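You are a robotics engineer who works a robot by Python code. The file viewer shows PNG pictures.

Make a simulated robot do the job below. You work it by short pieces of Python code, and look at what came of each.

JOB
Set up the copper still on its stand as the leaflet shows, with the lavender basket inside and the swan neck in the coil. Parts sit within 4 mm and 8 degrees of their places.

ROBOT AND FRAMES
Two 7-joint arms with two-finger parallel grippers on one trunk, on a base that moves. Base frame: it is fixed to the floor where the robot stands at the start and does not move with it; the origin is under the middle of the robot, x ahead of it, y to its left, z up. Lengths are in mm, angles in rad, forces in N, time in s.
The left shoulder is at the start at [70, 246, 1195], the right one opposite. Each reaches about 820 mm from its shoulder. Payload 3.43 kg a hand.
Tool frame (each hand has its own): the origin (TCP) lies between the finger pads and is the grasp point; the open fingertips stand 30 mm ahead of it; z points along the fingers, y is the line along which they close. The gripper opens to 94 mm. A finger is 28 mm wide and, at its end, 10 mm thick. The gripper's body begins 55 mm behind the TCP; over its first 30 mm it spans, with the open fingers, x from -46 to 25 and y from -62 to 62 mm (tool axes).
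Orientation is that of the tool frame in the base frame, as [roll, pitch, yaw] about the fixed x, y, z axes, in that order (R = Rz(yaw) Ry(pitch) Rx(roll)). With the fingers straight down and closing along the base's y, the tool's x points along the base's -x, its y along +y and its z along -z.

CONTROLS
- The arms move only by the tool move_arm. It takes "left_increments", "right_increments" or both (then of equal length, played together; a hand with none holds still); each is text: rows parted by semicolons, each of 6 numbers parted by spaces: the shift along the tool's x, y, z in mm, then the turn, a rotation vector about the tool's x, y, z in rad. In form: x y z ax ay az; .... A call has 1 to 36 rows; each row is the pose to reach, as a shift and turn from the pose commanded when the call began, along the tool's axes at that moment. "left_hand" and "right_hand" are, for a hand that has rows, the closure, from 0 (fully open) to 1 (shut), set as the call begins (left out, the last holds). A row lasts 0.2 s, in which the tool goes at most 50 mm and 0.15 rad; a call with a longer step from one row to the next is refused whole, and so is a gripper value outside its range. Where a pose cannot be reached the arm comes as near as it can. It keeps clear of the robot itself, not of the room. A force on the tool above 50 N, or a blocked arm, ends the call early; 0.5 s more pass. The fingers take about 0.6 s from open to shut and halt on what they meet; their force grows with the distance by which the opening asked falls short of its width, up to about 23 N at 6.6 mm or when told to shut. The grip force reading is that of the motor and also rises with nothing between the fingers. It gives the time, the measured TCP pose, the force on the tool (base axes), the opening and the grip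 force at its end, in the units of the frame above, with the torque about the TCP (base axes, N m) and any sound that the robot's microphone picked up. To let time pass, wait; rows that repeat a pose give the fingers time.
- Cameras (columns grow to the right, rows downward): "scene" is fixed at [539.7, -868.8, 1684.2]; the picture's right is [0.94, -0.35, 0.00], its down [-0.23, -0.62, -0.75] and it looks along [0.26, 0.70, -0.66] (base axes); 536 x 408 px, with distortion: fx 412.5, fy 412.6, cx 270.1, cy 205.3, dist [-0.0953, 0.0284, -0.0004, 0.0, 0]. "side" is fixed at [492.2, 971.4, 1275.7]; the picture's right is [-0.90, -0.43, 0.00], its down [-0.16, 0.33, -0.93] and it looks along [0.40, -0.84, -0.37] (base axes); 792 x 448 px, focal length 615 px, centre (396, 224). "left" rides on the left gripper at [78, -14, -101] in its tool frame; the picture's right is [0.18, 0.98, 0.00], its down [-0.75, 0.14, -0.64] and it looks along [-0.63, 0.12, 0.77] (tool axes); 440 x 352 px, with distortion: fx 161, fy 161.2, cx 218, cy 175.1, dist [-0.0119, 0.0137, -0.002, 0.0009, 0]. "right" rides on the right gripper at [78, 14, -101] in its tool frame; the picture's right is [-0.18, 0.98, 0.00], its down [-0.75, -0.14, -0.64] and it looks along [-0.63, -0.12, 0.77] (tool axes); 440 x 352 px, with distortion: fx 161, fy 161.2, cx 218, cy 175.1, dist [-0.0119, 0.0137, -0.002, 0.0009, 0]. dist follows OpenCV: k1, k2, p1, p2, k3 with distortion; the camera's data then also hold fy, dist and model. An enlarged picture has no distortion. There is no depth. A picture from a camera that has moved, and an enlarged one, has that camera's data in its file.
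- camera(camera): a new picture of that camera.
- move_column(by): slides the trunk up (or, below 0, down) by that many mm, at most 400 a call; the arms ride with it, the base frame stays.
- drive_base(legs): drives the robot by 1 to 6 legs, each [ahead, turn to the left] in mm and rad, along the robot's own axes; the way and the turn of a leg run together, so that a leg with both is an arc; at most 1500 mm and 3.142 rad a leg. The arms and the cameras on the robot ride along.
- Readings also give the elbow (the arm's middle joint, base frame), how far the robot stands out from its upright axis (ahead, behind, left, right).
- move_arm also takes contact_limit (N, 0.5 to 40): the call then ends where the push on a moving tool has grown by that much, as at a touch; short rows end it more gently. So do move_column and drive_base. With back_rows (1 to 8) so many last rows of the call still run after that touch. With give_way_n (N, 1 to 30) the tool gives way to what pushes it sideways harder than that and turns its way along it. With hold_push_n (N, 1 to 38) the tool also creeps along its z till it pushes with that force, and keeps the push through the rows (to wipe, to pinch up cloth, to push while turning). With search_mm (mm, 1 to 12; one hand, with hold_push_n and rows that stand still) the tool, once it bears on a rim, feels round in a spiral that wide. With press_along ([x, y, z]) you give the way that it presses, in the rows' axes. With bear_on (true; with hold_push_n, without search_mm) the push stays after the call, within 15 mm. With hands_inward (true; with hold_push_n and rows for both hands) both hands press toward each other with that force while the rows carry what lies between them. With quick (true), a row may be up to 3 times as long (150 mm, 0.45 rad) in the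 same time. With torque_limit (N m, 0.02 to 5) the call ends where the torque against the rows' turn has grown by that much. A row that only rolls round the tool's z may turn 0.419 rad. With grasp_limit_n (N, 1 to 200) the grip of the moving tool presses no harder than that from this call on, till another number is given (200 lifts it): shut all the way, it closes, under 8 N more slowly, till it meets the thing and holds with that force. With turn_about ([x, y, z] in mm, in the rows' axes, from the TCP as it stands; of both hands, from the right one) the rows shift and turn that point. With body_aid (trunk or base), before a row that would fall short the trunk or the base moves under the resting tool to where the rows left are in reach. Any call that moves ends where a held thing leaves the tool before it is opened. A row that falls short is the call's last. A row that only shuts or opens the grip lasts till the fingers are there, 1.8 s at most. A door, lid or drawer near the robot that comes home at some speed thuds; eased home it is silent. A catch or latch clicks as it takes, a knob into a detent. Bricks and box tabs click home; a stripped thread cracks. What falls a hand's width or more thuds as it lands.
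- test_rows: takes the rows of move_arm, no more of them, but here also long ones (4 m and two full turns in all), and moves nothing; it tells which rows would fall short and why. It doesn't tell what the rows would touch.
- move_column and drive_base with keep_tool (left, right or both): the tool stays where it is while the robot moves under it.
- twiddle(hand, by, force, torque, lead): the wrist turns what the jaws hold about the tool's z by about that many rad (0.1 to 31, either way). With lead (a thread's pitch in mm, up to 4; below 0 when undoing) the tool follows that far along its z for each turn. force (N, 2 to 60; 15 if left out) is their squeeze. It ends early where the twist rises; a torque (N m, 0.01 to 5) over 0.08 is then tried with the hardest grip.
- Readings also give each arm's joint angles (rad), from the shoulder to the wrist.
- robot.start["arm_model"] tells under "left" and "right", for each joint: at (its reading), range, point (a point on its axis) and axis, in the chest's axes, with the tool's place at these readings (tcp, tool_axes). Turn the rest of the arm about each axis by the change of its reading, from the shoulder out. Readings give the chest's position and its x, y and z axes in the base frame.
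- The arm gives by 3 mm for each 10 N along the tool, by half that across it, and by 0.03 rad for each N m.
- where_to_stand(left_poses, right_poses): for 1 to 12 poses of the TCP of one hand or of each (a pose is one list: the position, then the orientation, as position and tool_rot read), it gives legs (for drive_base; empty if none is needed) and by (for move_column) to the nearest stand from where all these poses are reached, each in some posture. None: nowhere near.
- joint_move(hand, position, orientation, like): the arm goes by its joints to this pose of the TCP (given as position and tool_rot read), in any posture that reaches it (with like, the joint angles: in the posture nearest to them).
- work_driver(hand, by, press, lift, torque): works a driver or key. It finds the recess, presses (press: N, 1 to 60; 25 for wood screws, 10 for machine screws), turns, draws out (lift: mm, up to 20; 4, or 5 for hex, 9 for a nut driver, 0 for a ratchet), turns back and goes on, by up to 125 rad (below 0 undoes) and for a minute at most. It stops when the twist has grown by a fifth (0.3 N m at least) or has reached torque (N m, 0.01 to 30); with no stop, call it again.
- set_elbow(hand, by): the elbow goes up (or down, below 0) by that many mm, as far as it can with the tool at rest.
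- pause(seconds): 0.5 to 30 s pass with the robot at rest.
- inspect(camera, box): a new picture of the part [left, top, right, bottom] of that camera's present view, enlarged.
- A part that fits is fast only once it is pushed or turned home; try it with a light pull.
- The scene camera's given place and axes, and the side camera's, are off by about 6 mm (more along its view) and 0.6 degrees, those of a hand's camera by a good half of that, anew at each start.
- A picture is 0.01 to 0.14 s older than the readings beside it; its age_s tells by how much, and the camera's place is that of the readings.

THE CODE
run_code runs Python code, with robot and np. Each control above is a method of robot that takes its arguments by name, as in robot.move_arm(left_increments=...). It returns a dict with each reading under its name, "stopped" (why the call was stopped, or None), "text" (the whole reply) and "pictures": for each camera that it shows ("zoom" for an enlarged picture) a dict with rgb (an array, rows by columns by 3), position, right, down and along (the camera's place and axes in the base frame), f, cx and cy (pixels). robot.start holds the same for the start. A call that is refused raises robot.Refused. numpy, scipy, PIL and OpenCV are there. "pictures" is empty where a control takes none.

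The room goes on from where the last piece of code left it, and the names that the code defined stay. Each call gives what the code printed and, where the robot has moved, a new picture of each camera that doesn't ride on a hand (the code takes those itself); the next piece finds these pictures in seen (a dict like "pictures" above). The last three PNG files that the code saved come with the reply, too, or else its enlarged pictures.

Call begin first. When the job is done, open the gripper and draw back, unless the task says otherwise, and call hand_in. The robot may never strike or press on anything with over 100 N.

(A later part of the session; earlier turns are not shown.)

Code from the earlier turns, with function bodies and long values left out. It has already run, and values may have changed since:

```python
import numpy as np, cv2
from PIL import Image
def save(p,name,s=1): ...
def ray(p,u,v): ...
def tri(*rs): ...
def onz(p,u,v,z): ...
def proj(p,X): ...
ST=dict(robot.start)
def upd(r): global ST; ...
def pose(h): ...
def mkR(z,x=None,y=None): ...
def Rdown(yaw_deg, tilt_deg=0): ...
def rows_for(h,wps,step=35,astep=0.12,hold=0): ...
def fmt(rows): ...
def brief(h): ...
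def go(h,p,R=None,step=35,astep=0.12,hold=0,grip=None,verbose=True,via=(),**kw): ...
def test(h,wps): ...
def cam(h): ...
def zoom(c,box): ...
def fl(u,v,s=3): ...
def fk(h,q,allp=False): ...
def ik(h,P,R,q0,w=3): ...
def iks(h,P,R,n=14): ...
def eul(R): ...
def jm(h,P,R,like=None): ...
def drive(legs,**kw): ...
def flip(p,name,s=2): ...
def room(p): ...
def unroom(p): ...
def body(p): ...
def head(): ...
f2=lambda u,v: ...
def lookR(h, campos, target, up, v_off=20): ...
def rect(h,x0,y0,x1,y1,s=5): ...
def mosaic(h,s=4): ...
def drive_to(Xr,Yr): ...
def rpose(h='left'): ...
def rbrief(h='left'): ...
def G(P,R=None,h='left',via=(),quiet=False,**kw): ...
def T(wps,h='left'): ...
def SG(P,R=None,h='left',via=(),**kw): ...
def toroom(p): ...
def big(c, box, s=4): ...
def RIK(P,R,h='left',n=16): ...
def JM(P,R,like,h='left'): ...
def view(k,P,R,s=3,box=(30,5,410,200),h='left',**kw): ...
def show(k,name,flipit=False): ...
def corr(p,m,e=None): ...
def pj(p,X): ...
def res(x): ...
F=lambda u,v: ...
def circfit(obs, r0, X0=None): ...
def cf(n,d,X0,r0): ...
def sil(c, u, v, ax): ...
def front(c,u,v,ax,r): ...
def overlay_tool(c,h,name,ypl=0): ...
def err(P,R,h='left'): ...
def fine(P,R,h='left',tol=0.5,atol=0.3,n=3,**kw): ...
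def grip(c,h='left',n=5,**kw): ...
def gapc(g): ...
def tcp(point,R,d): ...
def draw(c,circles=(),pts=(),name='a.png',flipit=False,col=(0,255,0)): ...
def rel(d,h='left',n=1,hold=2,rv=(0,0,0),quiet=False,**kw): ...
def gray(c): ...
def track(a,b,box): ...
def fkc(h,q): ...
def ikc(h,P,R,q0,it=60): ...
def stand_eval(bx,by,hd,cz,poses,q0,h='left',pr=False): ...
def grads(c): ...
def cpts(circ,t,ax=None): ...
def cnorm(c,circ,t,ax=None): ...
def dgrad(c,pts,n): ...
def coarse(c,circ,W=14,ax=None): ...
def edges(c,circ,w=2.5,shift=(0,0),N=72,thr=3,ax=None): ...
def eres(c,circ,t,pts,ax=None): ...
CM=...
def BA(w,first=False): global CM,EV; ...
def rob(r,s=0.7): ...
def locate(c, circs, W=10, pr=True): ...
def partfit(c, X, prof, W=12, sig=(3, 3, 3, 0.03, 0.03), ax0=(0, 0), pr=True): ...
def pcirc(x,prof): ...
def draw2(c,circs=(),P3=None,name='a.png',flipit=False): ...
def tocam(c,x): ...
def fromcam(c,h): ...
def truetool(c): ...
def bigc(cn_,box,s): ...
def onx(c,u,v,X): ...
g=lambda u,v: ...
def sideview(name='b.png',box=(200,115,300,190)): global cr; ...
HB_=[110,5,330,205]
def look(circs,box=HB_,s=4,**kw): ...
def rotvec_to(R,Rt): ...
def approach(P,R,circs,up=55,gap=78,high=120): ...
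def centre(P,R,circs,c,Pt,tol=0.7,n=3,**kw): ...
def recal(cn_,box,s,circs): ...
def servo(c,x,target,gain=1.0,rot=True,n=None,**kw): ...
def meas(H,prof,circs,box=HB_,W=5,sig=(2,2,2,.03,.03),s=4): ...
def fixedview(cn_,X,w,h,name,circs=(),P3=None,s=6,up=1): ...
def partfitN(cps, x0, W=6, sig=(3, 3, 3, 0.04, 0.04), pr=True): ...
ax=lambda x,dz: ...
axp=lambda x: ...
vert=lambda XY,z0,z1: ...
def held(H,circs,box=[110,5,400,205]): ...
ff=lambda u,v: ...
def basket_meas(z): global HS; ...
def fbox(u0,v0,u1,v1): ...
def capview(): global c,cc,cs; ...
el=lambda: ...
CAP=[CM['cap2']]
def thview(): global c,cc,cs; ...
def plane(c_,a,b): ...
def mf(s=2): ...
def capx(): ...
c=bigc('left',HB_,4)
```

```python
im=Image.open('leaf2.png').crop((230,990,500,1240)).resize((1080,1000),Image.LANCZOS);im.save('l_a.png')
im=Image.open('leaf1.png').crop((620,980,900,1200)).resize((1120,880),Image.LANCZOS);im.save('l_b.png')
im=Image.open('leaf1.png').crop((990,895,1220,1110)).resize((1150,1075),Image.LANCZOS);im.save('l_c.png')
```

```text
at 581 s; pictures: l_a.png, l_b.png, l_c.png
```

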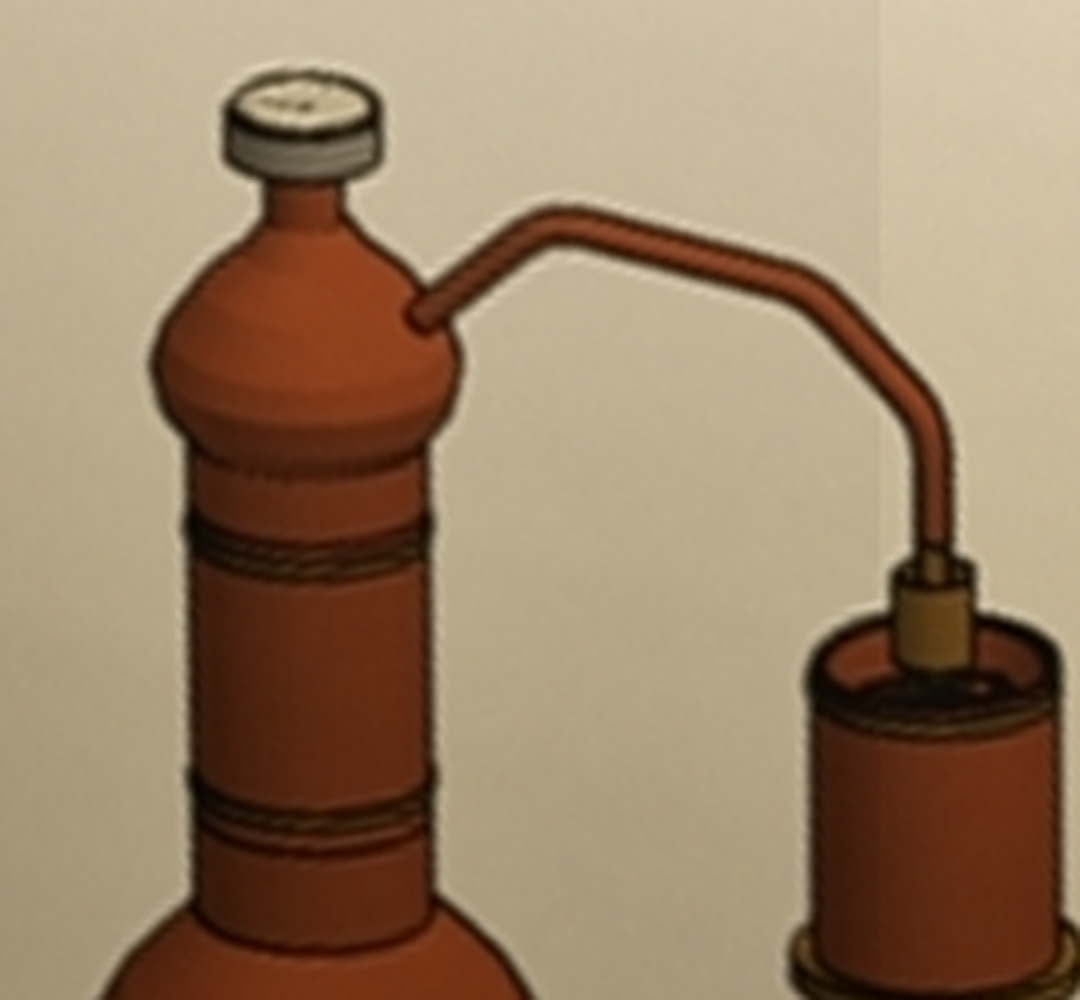

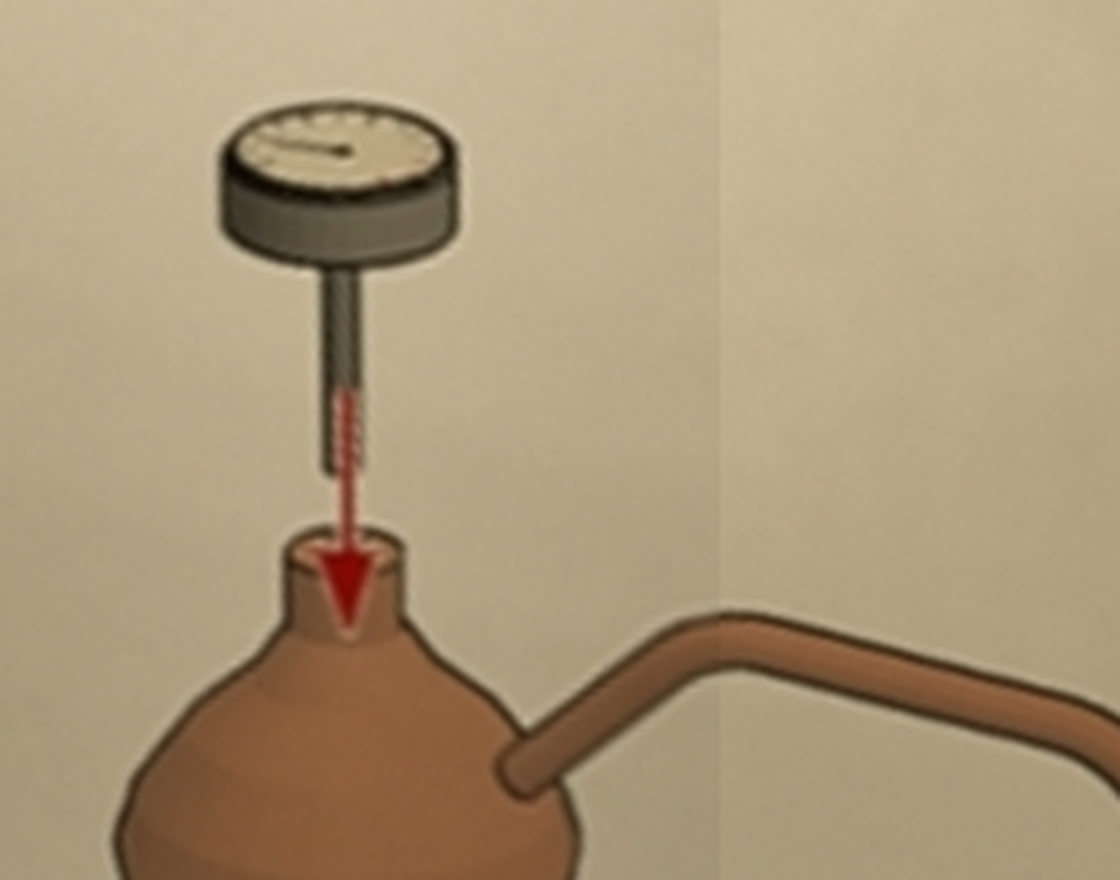

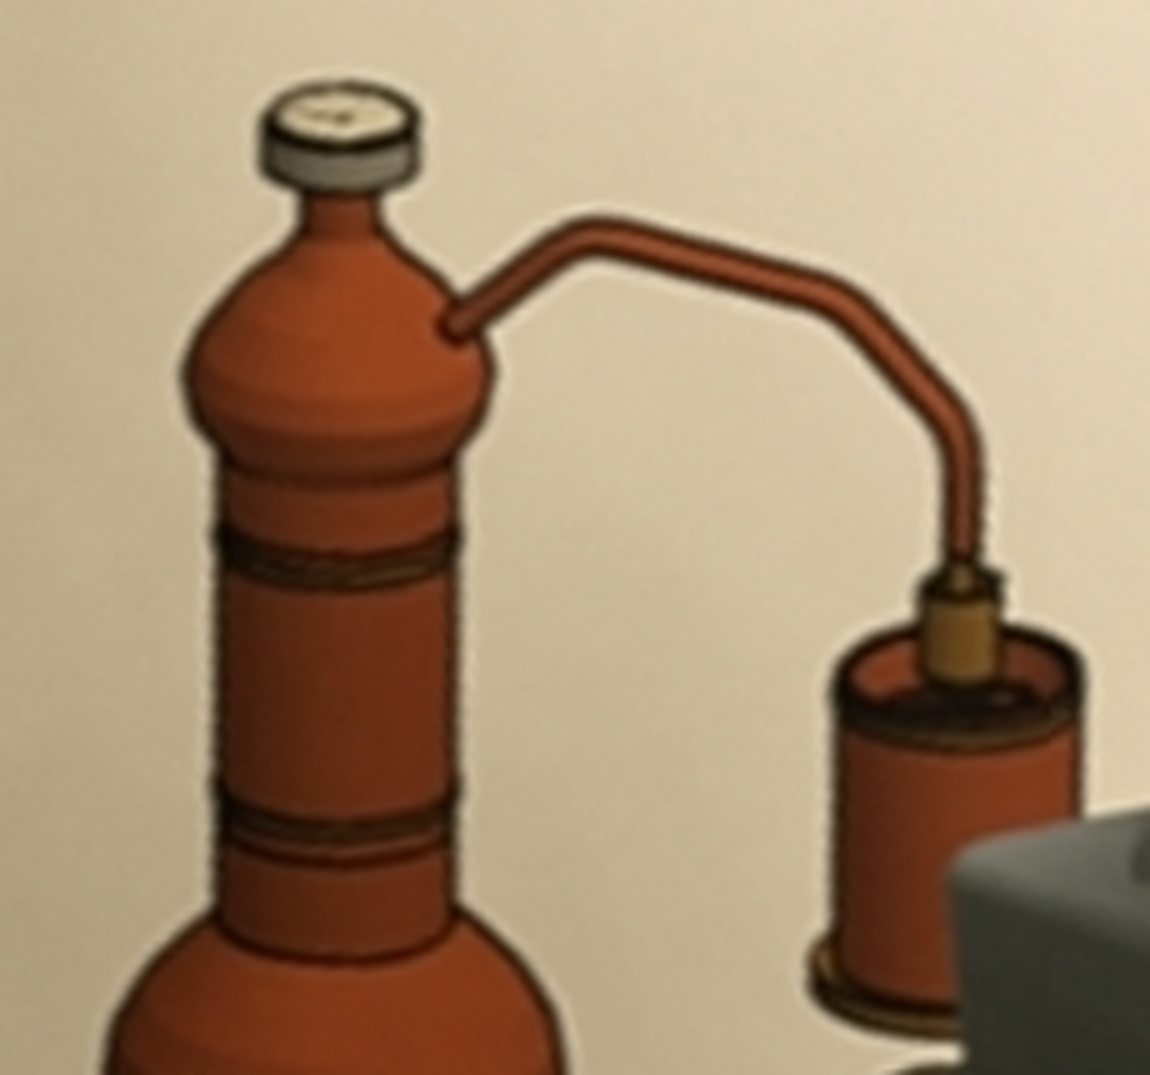

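```python
grip(1.0,n=8,grasp_limit_n=20)
mf(1)
for i in range(4):
    rel([0,0,-2.5],n=4,hold=1,contact_limit=8)
    F=mf(0.8)
    if F[2]>11 or np.hypot(*F[:2])>2.5: break
cs,cc=capx()
c=bigc('left',HB_,4);draw2(c,CAP,name='a.png',flipit=True)
```

```text
left P[ 676.7   -4.2 1161.5] yaw -5.0 tilt 22.3 ylean -0.1 F[ 1.1 -0.   0.6] gap 34.7 gf 18.3 stop None
meanF [-0.09  0.13  0.24] torque [0.021 0.007 0.01 ]
asked [ 0.   0.  -2.5] got [-0.29  0.14 -0.1 ] left P[ 676.4   -4.1 1161.4] yaw -5.0 tilt 22.5 ylean -0.1 F[-0.  -0.1  3.7] gap 34.7 gf 17.8 stop None
meanF [0.4  0.07 4.24] torque [-0.015 -0.038  0.01 ]
asked [ 0.   0.  -2.5] got [-0.51 -0.04 -1.  ] left P[ 675.9   -4.1 1160.4] yaw -5.0 tilt 22.7 ylean -0.3 F[ 1.2 -1.9  8.1] gap 34.7 gf 17.7 stop None
meanF [ 1.32 -0.89  7.36] torque [-0.084 -0.11  -0.03 ]
asked [ 0.   0.  -2.5] got [ 0.99 -0.93 -2.7 ] left P[ 676.9   -5.1 1157.7] yaw -5.0 tilt 22.6 ylean -0.3 F[ 0.3 -0.7  5.2] gap 34.7 gf 17.7 stop None
meanF [ 0.89 -1.36  5.62] torque [-0.117 -0.046  0.   ]
asked [ 0.   0.  -2.5] got [-0.84  0.51 -1.9 ] left P[ 676.1   -4.5 1155.5] yaw -5.1 tilt 22.5 ylean -0.3 F[-0.6 -0.4  4.8] gap 34.7 gf 18.2 stop None
meanF [-0.45 -0.23  5.62] torque [-0.014 -0.029  0.01 ]
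at 592 s; pictures: scene, side, s.png, sc.png, a.png
```

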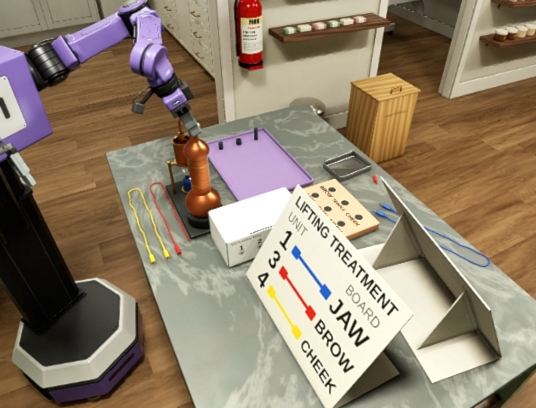

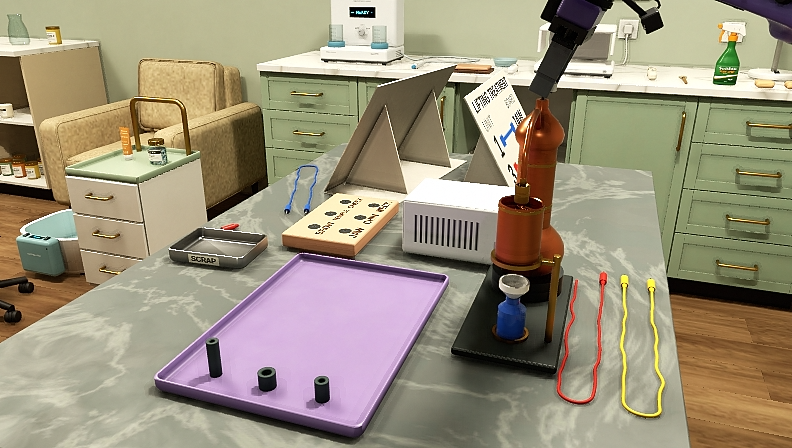

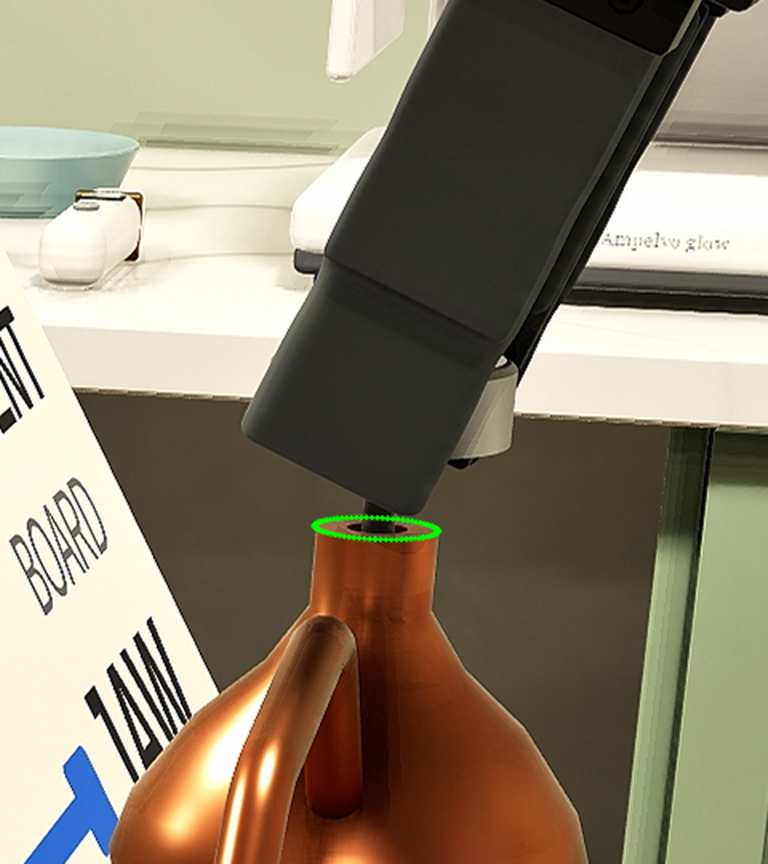

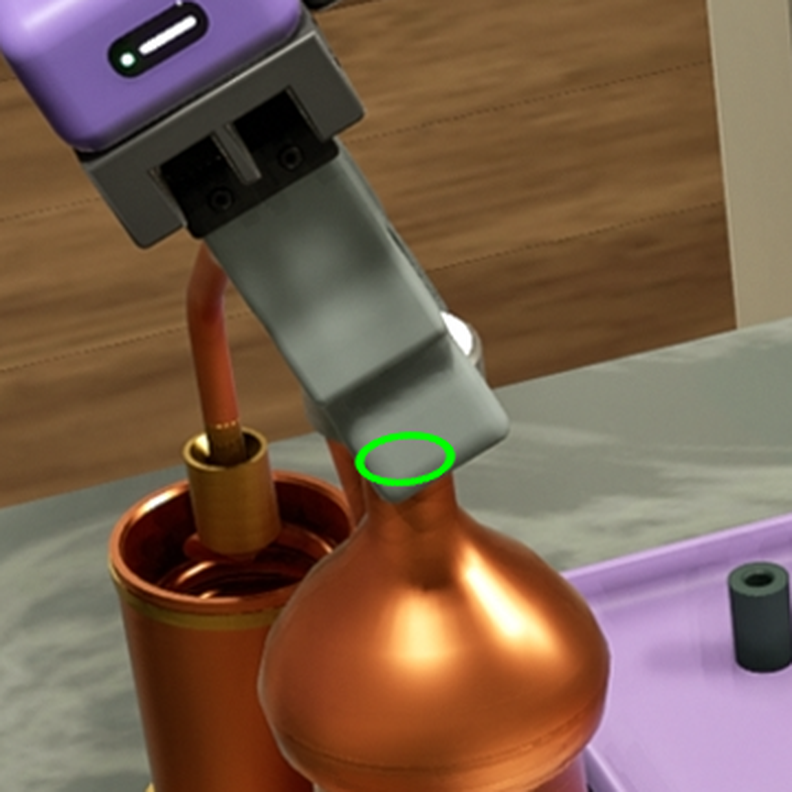

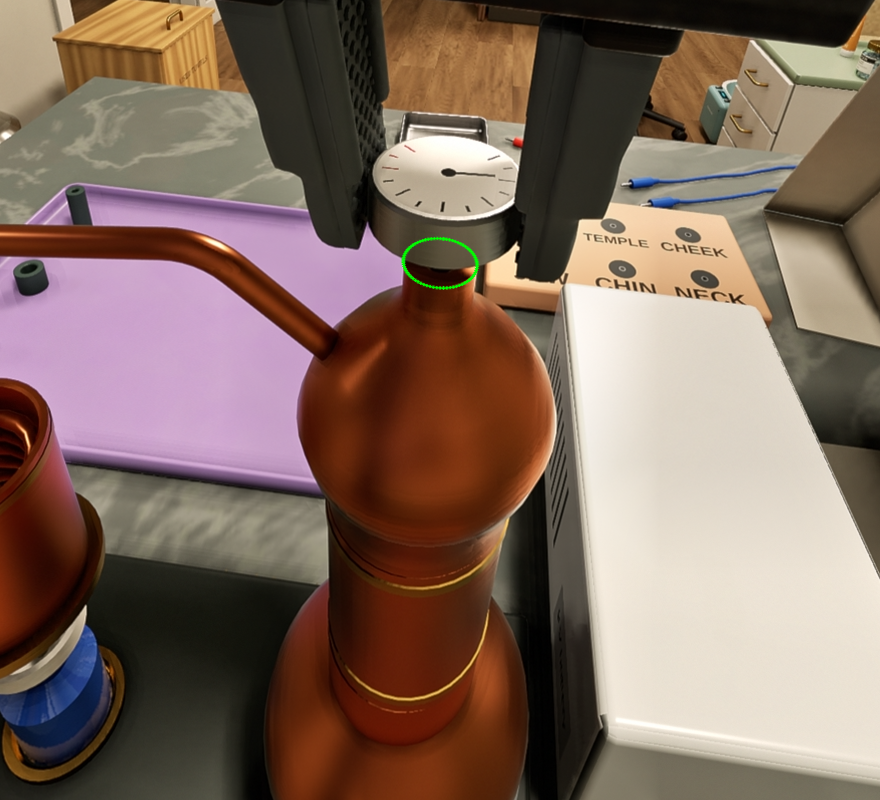

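```python
for i in range(8):
    rel([0,0,-2.2],n=4,hold=1,contact_limit=8)
    F=mf(0.8)
    if F[2]>11 or np.hypot(*F[:2])>2.5: break
cs,cc=capx()
c=bigc('left',HB_,4);draw2(c,CAP,name='a.png',flipit=True)
```

```text
asked [ 0.   0.  -2.2] got [-1.2   0.05 -2.8 ] left P[ 675.    -4.4 1152.5] yaw -5.0 tilt 22.6 ylean -0.2 F[ 1.2 -0.3  5.1] gap 34.7 gf 18.0 stop None
meanF [ 0.4  -1.11  5.56] torque [-0.075 -0.112 -0.01 ]
asked [ 0.   0.  -2.2] got [ 1.38  0.53 -1.4 ] left P[ 676.3   -3.9 1150.9] yaw -5.0 tilt 22.6 ylean -0.2 F[ 1.7 -0.2  6. ] gap 34.7 gf 17.5 stop None
meanF [1.02 0.09 5.59] torque [ 0.036 -0.115 -0.01 ]
asked [ 0.   0.  -2.2] got [ 0.35 -0.45 -2.5 ] left P[ 676.7   -4.4 1148.2] yaw -4.9 tilt 22.6 ylean -0.0 F[0.5 0.9 5. ] gap 34.7 gf 18.3 stop None
meanF [1.19 0.   5.79] torque [ 0.005 -0.122 -0.02 ]
asked [ 0.   0.  -2.2] got [-0.71  0.79 -1.3 ] left P[ 676.    -3.7 1146.6] yaw -4.9 tilt 22.6 ylean -0.1 F[ 0.8 -0.5  7.3] gap 34.7 gf 17.9 stop None
meanF [ 1.97 -0.14  7.71] torque [ 0.023 -0.134  0.03 ]
asked [ 0.   0.  -2.2] got [-0.3   0.04  0.  ] left P[ 675.8   -3.6 1146.6] yaw -4.9 tilt 22.7 ylean -0.1 F[ 2.9  0.6 10.9] gap 34.7 gf 18.3 stop None
meanF [ 2.11  0.2  10.74] torque [-0.009 -0.15  -0.05 ]
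asked [ 0.   0.  -2.2] got [-0.27  0.24  0.  ] left P[ 675.6   -3.4 1146.5] yaw -5.0 tilt 22.9 ylean -0.3 F[ 1.8 -0.1 14.2] gap 34.7 gf 18.1 stop None
meanF [ 2.39 -1.12 14.63] torque [ 0.004 -0.131 -0.02 ]
at 604 s; pictures: scene, side, s.png, sc.png, a.png
```

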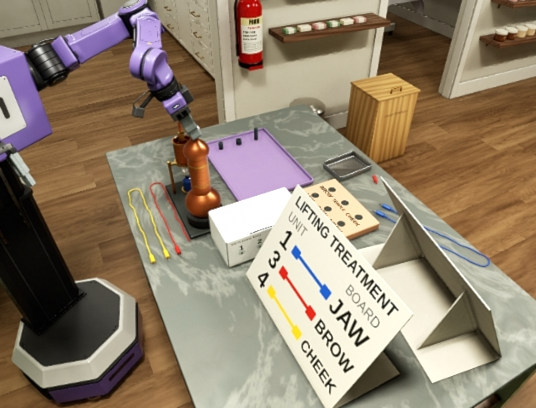

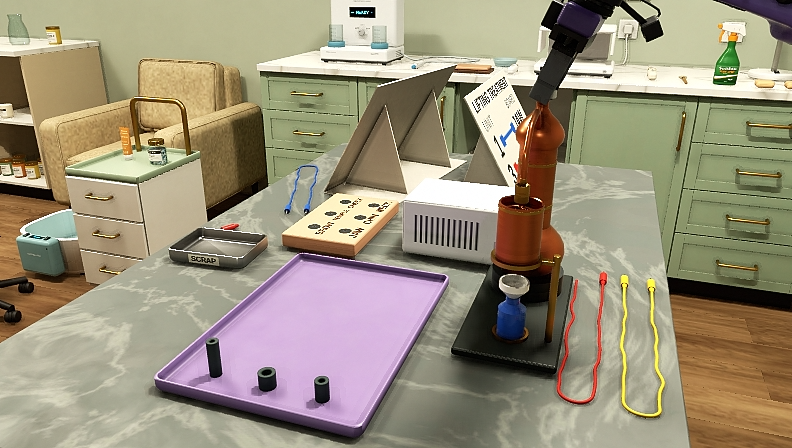

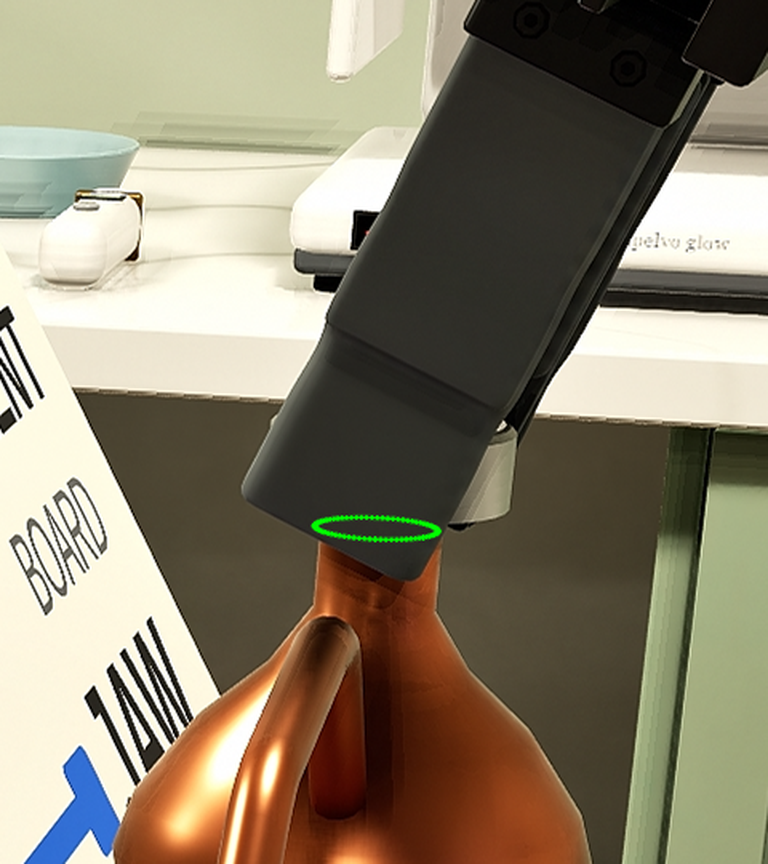

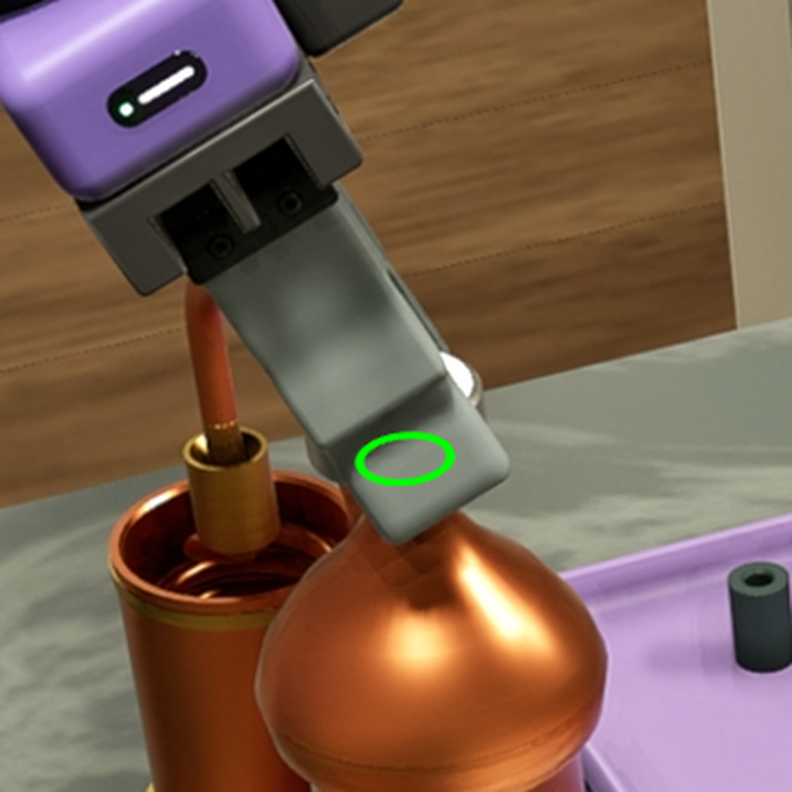

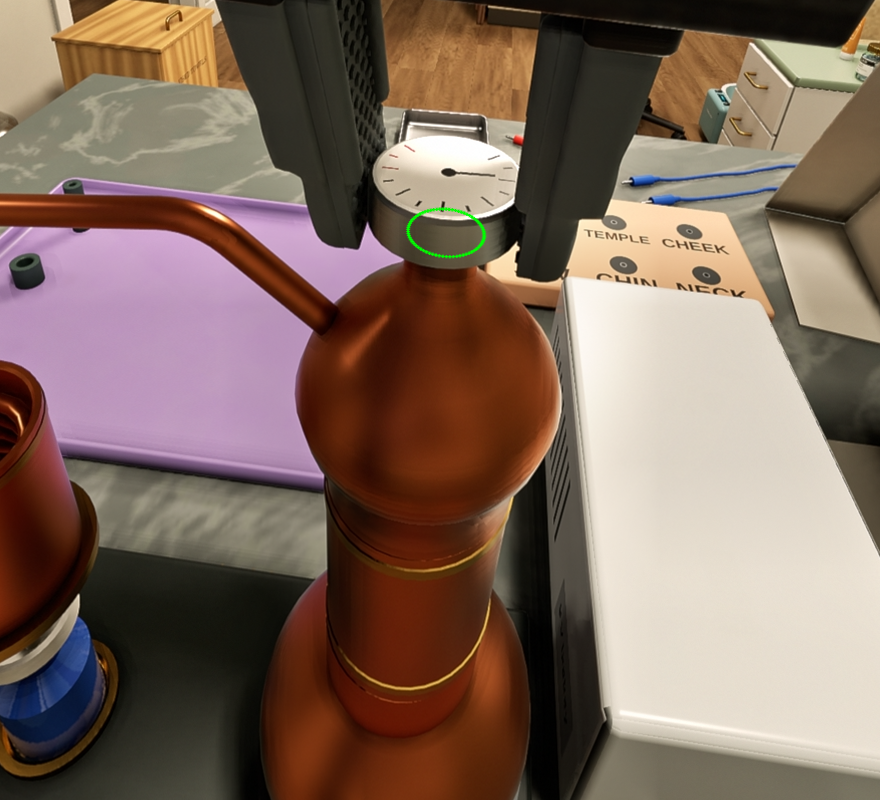

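```python
print(ST['text'][-300:])
rel([0,0,3],n=3,hold=1);F=mf(0.6)
rel([0,0,2.5],n=3,hold=1);F=mf(0.6)
if F[2]>4: rel([0,0,1.5],n=3,hold=1);F=mf(0.6)
grip(gapc(50),n=6)
rel([0,0,55],n=10,hold=2,contact_limit=5)
cs=fixedview('side',[683.5,-5,1115],30,30,'s.png',CAP,up=2.5)
cc=fixedview('scene',[683.5,-5,1115],30,30,'sc.png',CAP,up=2.2)
c=bigc('left',HB_,4);draw2(c,CAP,name='a.png',flipit=True)
x=partfitN([(cs,[(0,16.35,0)]),(cc,[(0,16.35,0)]),(c,[(0,16.35,0)])],[683.4,-4.8,1132,0,0],W=8,sig=(3,3,3,.01,.01))
```

```text
2.283]
right_elbow: [-104.2, -186.1, 1364.1]
trunk travel left (down, up): [-828.0, 12.0]
robot x, y, heading: [94.0, 285.7, -0.913]
stands out: [553.0, 272.0, 559.0, 515.0]
chest position: [94.5, 285.4, 1247.5]
chest axes: [[0.6147, -0.7887, 0.001], [0.7887, 0.6147, 0.0007], [-0.0012, 0.0004, 1.0]]
asked [0 0 3] got [ 0.2  -0.03  0.  ] left P[ 675.8   -3.4 1146.5] yaw -5.0 tilt 22.8 ylean -0.3 F[ 1.4 -1.2  8.5] gap 34.7 gf 18.1 stop None
meanF [ 0.77 -1.58  8.28] torque [-0.098 -0.139  0.   ]
asked [0.  0.  2.5] got [ 0.07 -0.21  0.  ] left P[ 676.    -3.6 1146.5] yaw -5.0 tilt 22.5 ylean -0.2 F[ 1.2 -0.3  4.8] gap 34.7 gf 18.0 stop None
meanF [ 1.22 -0.5   4.55] torque [-0.065 -0.113 -0.01 ]
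asked [0.  0.  1.5] got [ 0.3  -0.04  0.  ] left P[ 676.3   -3.6 1146.5] yaw -4.9 tilt 22.3 ylean -0.1 F[-0.3 -0.4  0.8] gap 34.7 gf 17.7 stop None
meanF [ 0.2  -0.62  0.13] torque [-0.021 -0.007 -0.02 ]
left P[ 676.4   -3.8 1146.4] yaw -4.9 tilt 22.2 ylean -0.1 F[-0.5 -0.  -1. ] gap 49.7 gf 0.1 stop None
asked [ 0  0 55] got [-0.09 -1.5  53.9 ] left P[ 676.3   -5.3 1200.3] yaw -4.9 tilt 22.2 ylean -0.1 F[-0.3 -0.1 -0.1] gap 49.7 gf 0.0 stop None
partN [ 682.99   -5.24 1132.06] lean deg [ 0.18 -0.21] [(87, 0.48), (95, 0.46), (53, 1.02)]
at 613 s; pictures: scene, side, s.png, sc.png, a.png
```

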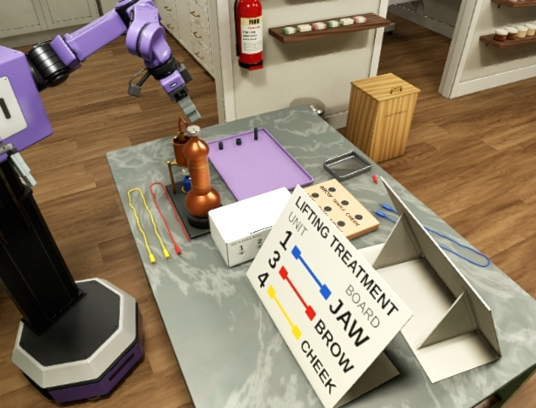

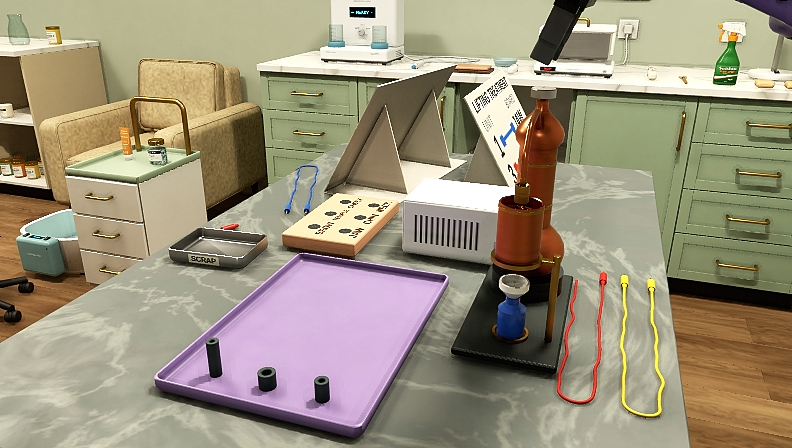

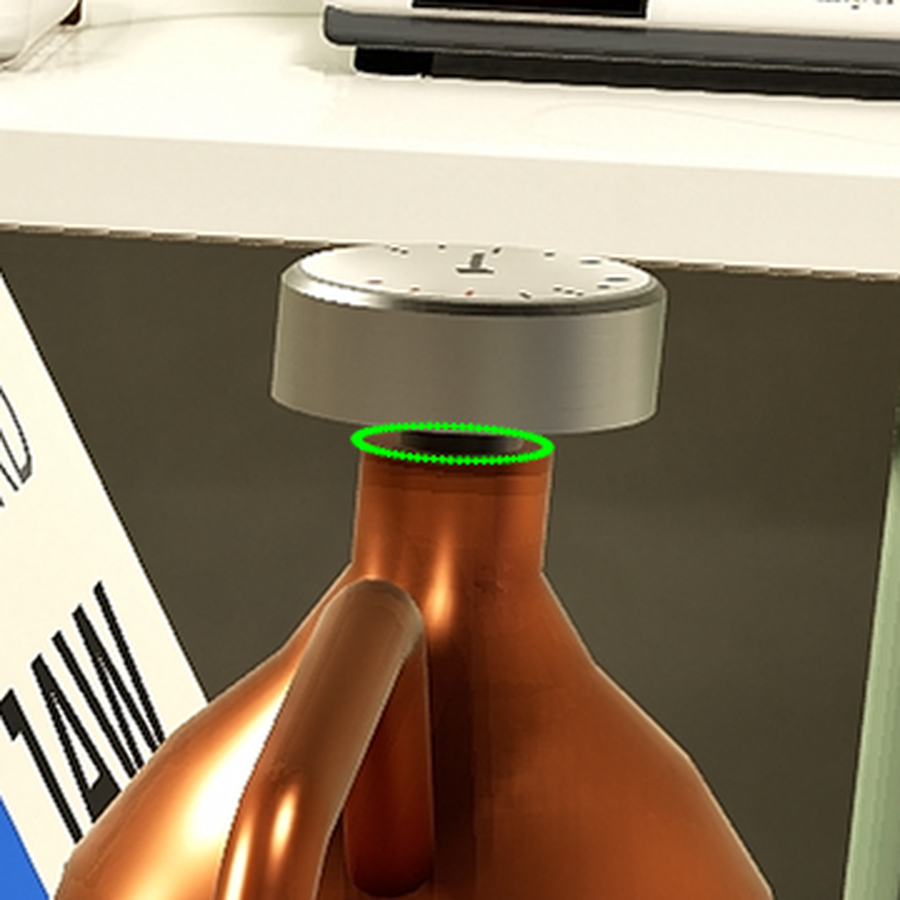

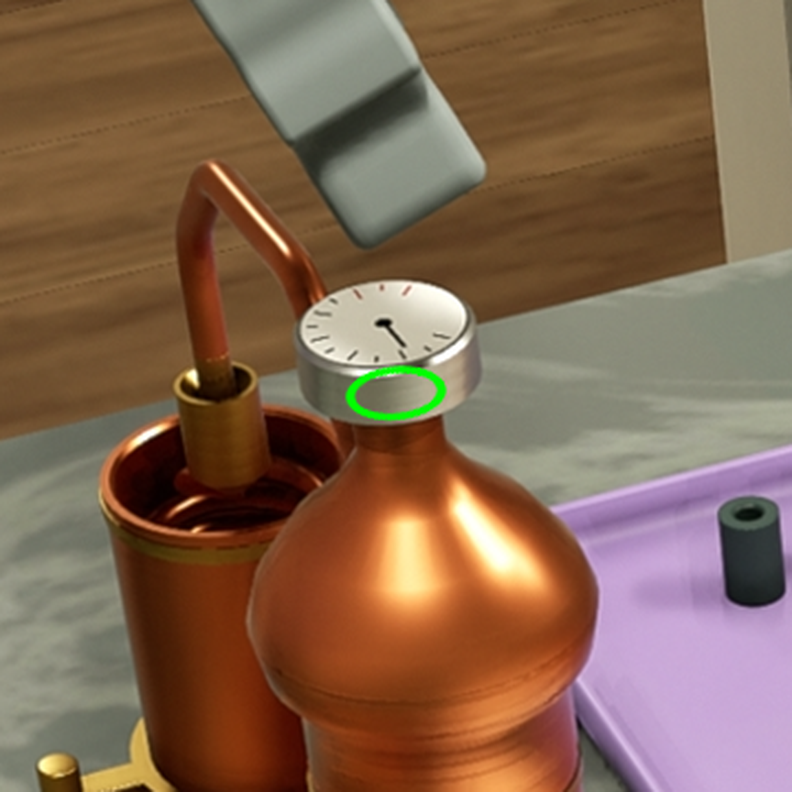

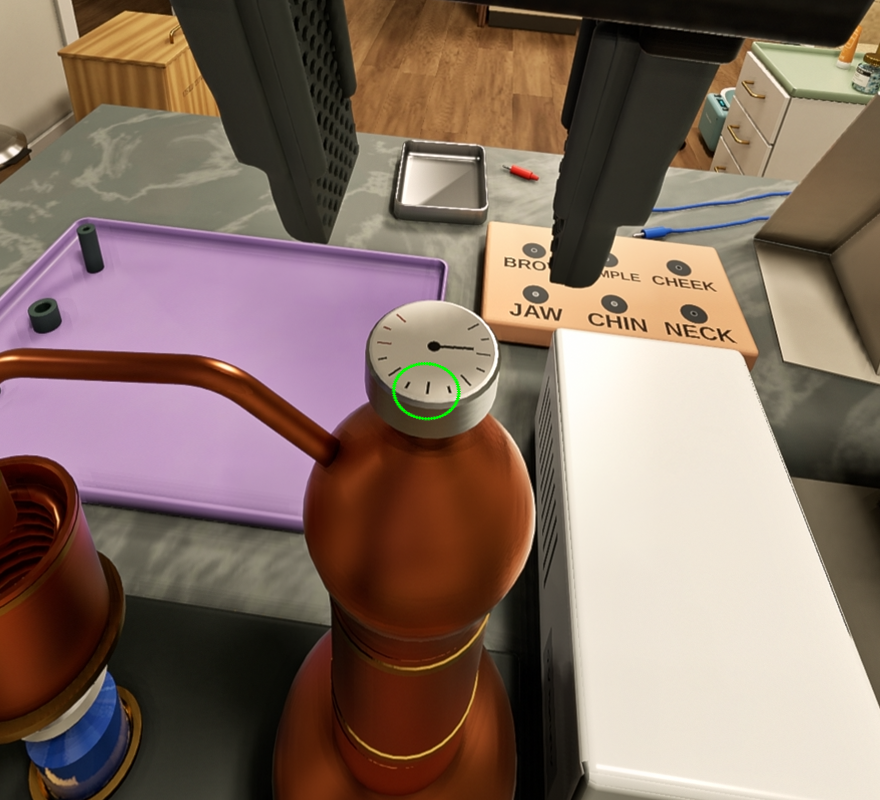

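```python
SG([640,20,1270],Rdown(-5,25),step=20,grip=0.0);el()
Rv=Rdown(-12,45)
t=T([([520,110,1240],Rv)]);print(t)
if 'short' not in t: G([520,110,1240],Rv,step=20,hold=3);el()
cs=fixedview('side',[683.5,-5,1118],20,18,'s0.png',[],up=3.5)
cs=fixedview('side',[684,90,975],75,150,'s.png',[],s=4)
c=bigc('left',[60,5,400,300],3);draw2(c,[],name='a.png',flipit=True)
```

```text
left P[ 638.4   21.1 1270.4] yaw -4.5 tilt 24.9 ylean -0.1 F[-0.1  0.6  0.1] gap 93.9 gf 0.1 stop None
elbow [ 632.  352. 1385.]
left hand would fall short: row 2 (row 2: joint 4 at its end (1 is at the shoulder); short by 20.0 mm and 0.052 rad; the last pose is in reach with the trunk moved by -50.0 mm; with body_aid the robot looks for a place from which the rows are in reach)
at 614 s; pictures: scene, side, s0.png, s.png, a.png
```

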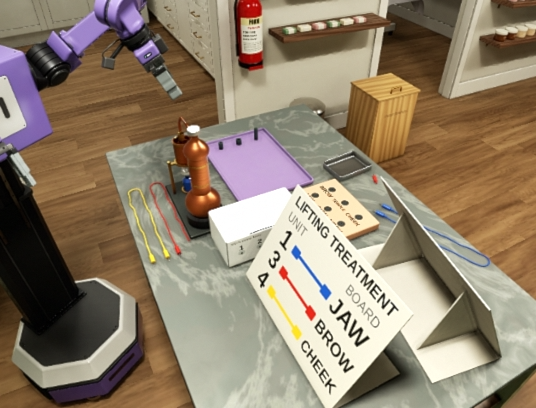

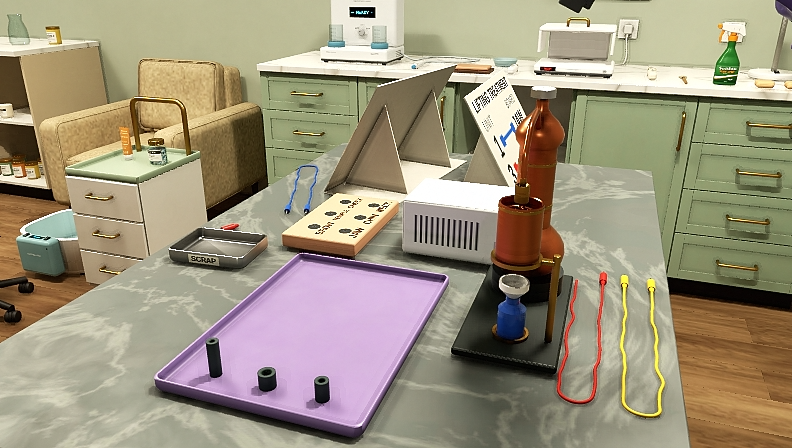

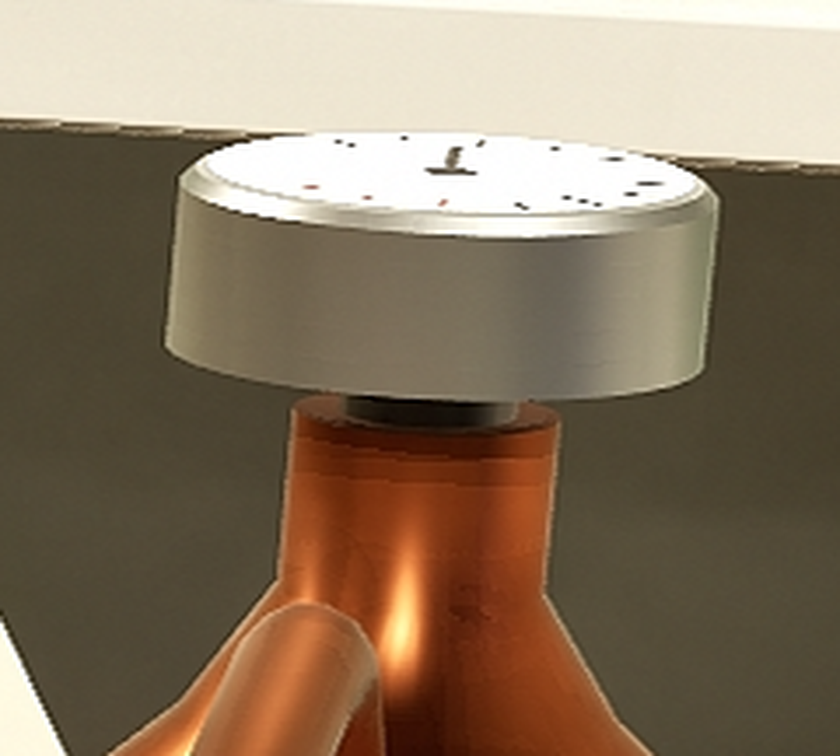

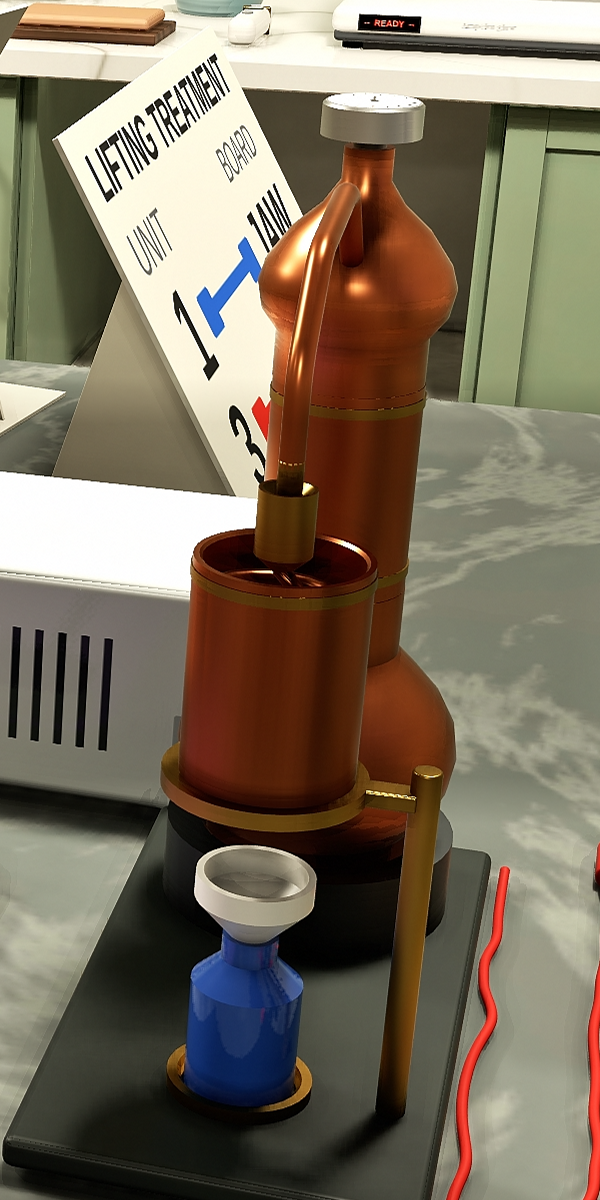

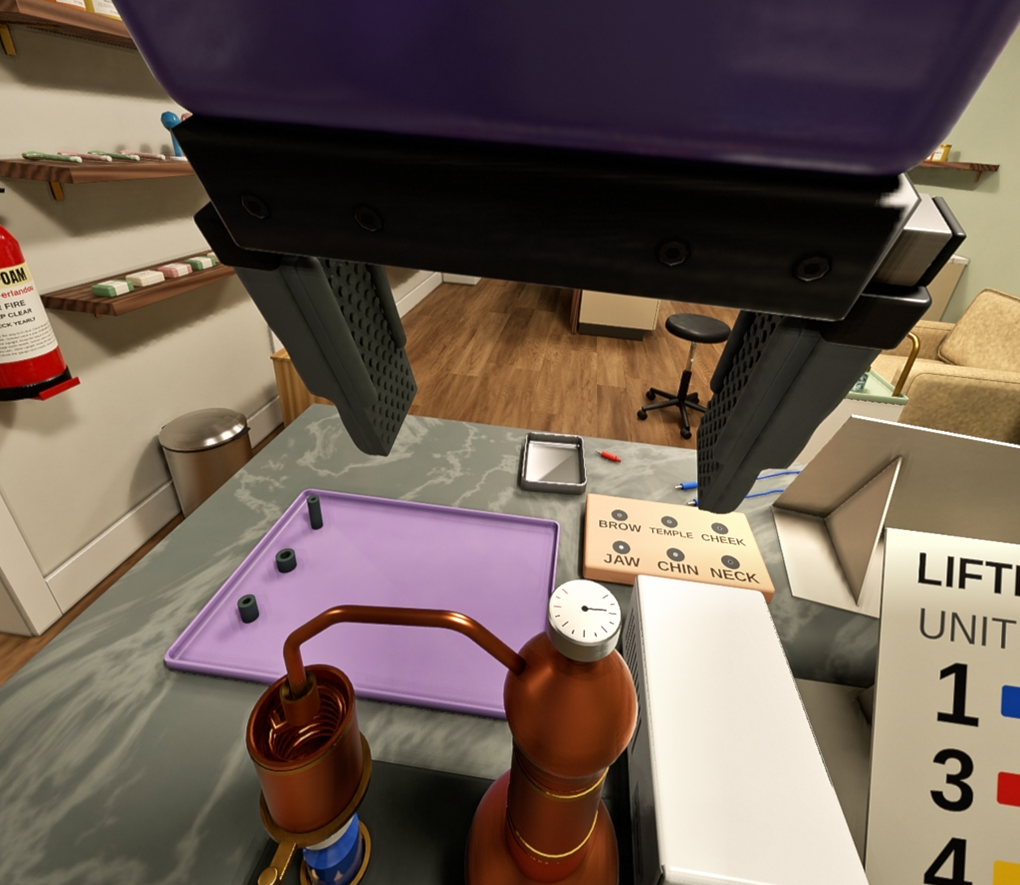

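```python
ALL=[CM['cup2'],CM['sock'],CM['pot2'],CM['col2'],np.array([684.6,151.7,898.9,20.07]),np.array([683.0,-5.2,1132.1,16.35])]
cs=fixedview('side',[684,90,975],75,150,'s.png',ALL,s=4)
cc=fixedview('scene',[684,70,975],55,75,'sc.png',ALL,s=6)
for nm,ci in [('cup',ALL[0]),('socket',ALL[1]),('funnel',ALL[4]),('dial',ALL[5])]:
    print(nm,ci[:3].round(1),end=' -> ');partfitN([(cs,[(0,ci[3],0)]),(cc,[(0,ci[3],0)])],[*ci[:3],0,0],W=5,sig=(3,3,3,.03,.03))
c=bigc('left',HB_,4);Image.fromarray(c['rgb'][::-1,::-1]).save('h.png')
a=np.hstack([robot.start['pictures']['scene']['rgb'],robot.camera(camera='scene')['pictures']['scene']['rgb']])
b=np.hstack([robot.start['pictures']['side']['rgb'],robot.camera(camera='side')['pictures']['side']['rgb']])
a=cv2.resize(a,(b.shape[1],int(a.shape[0]*b.shape[1]/a.shape[1])),interpolation=cv2.INTER_CUBIC)
Image.fromarray(np.vstack([a,b])).save('cmp.png')
im=Image.open('sc.png');im.load();im.save('sc.png');im=Image.open('s.png');im.load();im.save('s.png')
```

```text
cup [ 684.6  151.5 1012.2] -> partN [ 685.88  152.71 1012.15] lean deg [0.64 0.5 ] [(52, 0.29), (54, 0.51)]
socket [ 685.3  151.5 1035.1] -> partN [ 684.57  151.69 1035.18] lean deg [ 0.8  -0.27] [(67, 0.21), (51, 0.98)]
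funnel [684.6 151.7 898.9] -> partN [684.64 151.27 899.27] lean deg [ 0.68 -0.48] [(81, 0.25), (58, 0.52)]
dial [ 683.    -5.2 1132.1] -> partN [ 683.44   -3.41 1131.7 ] lean deg [-2.54  0.2 ] [(78, 0.53), (76, 0.51)]
at 614 s; pictures: cmp.png, sc.png, s.png
```

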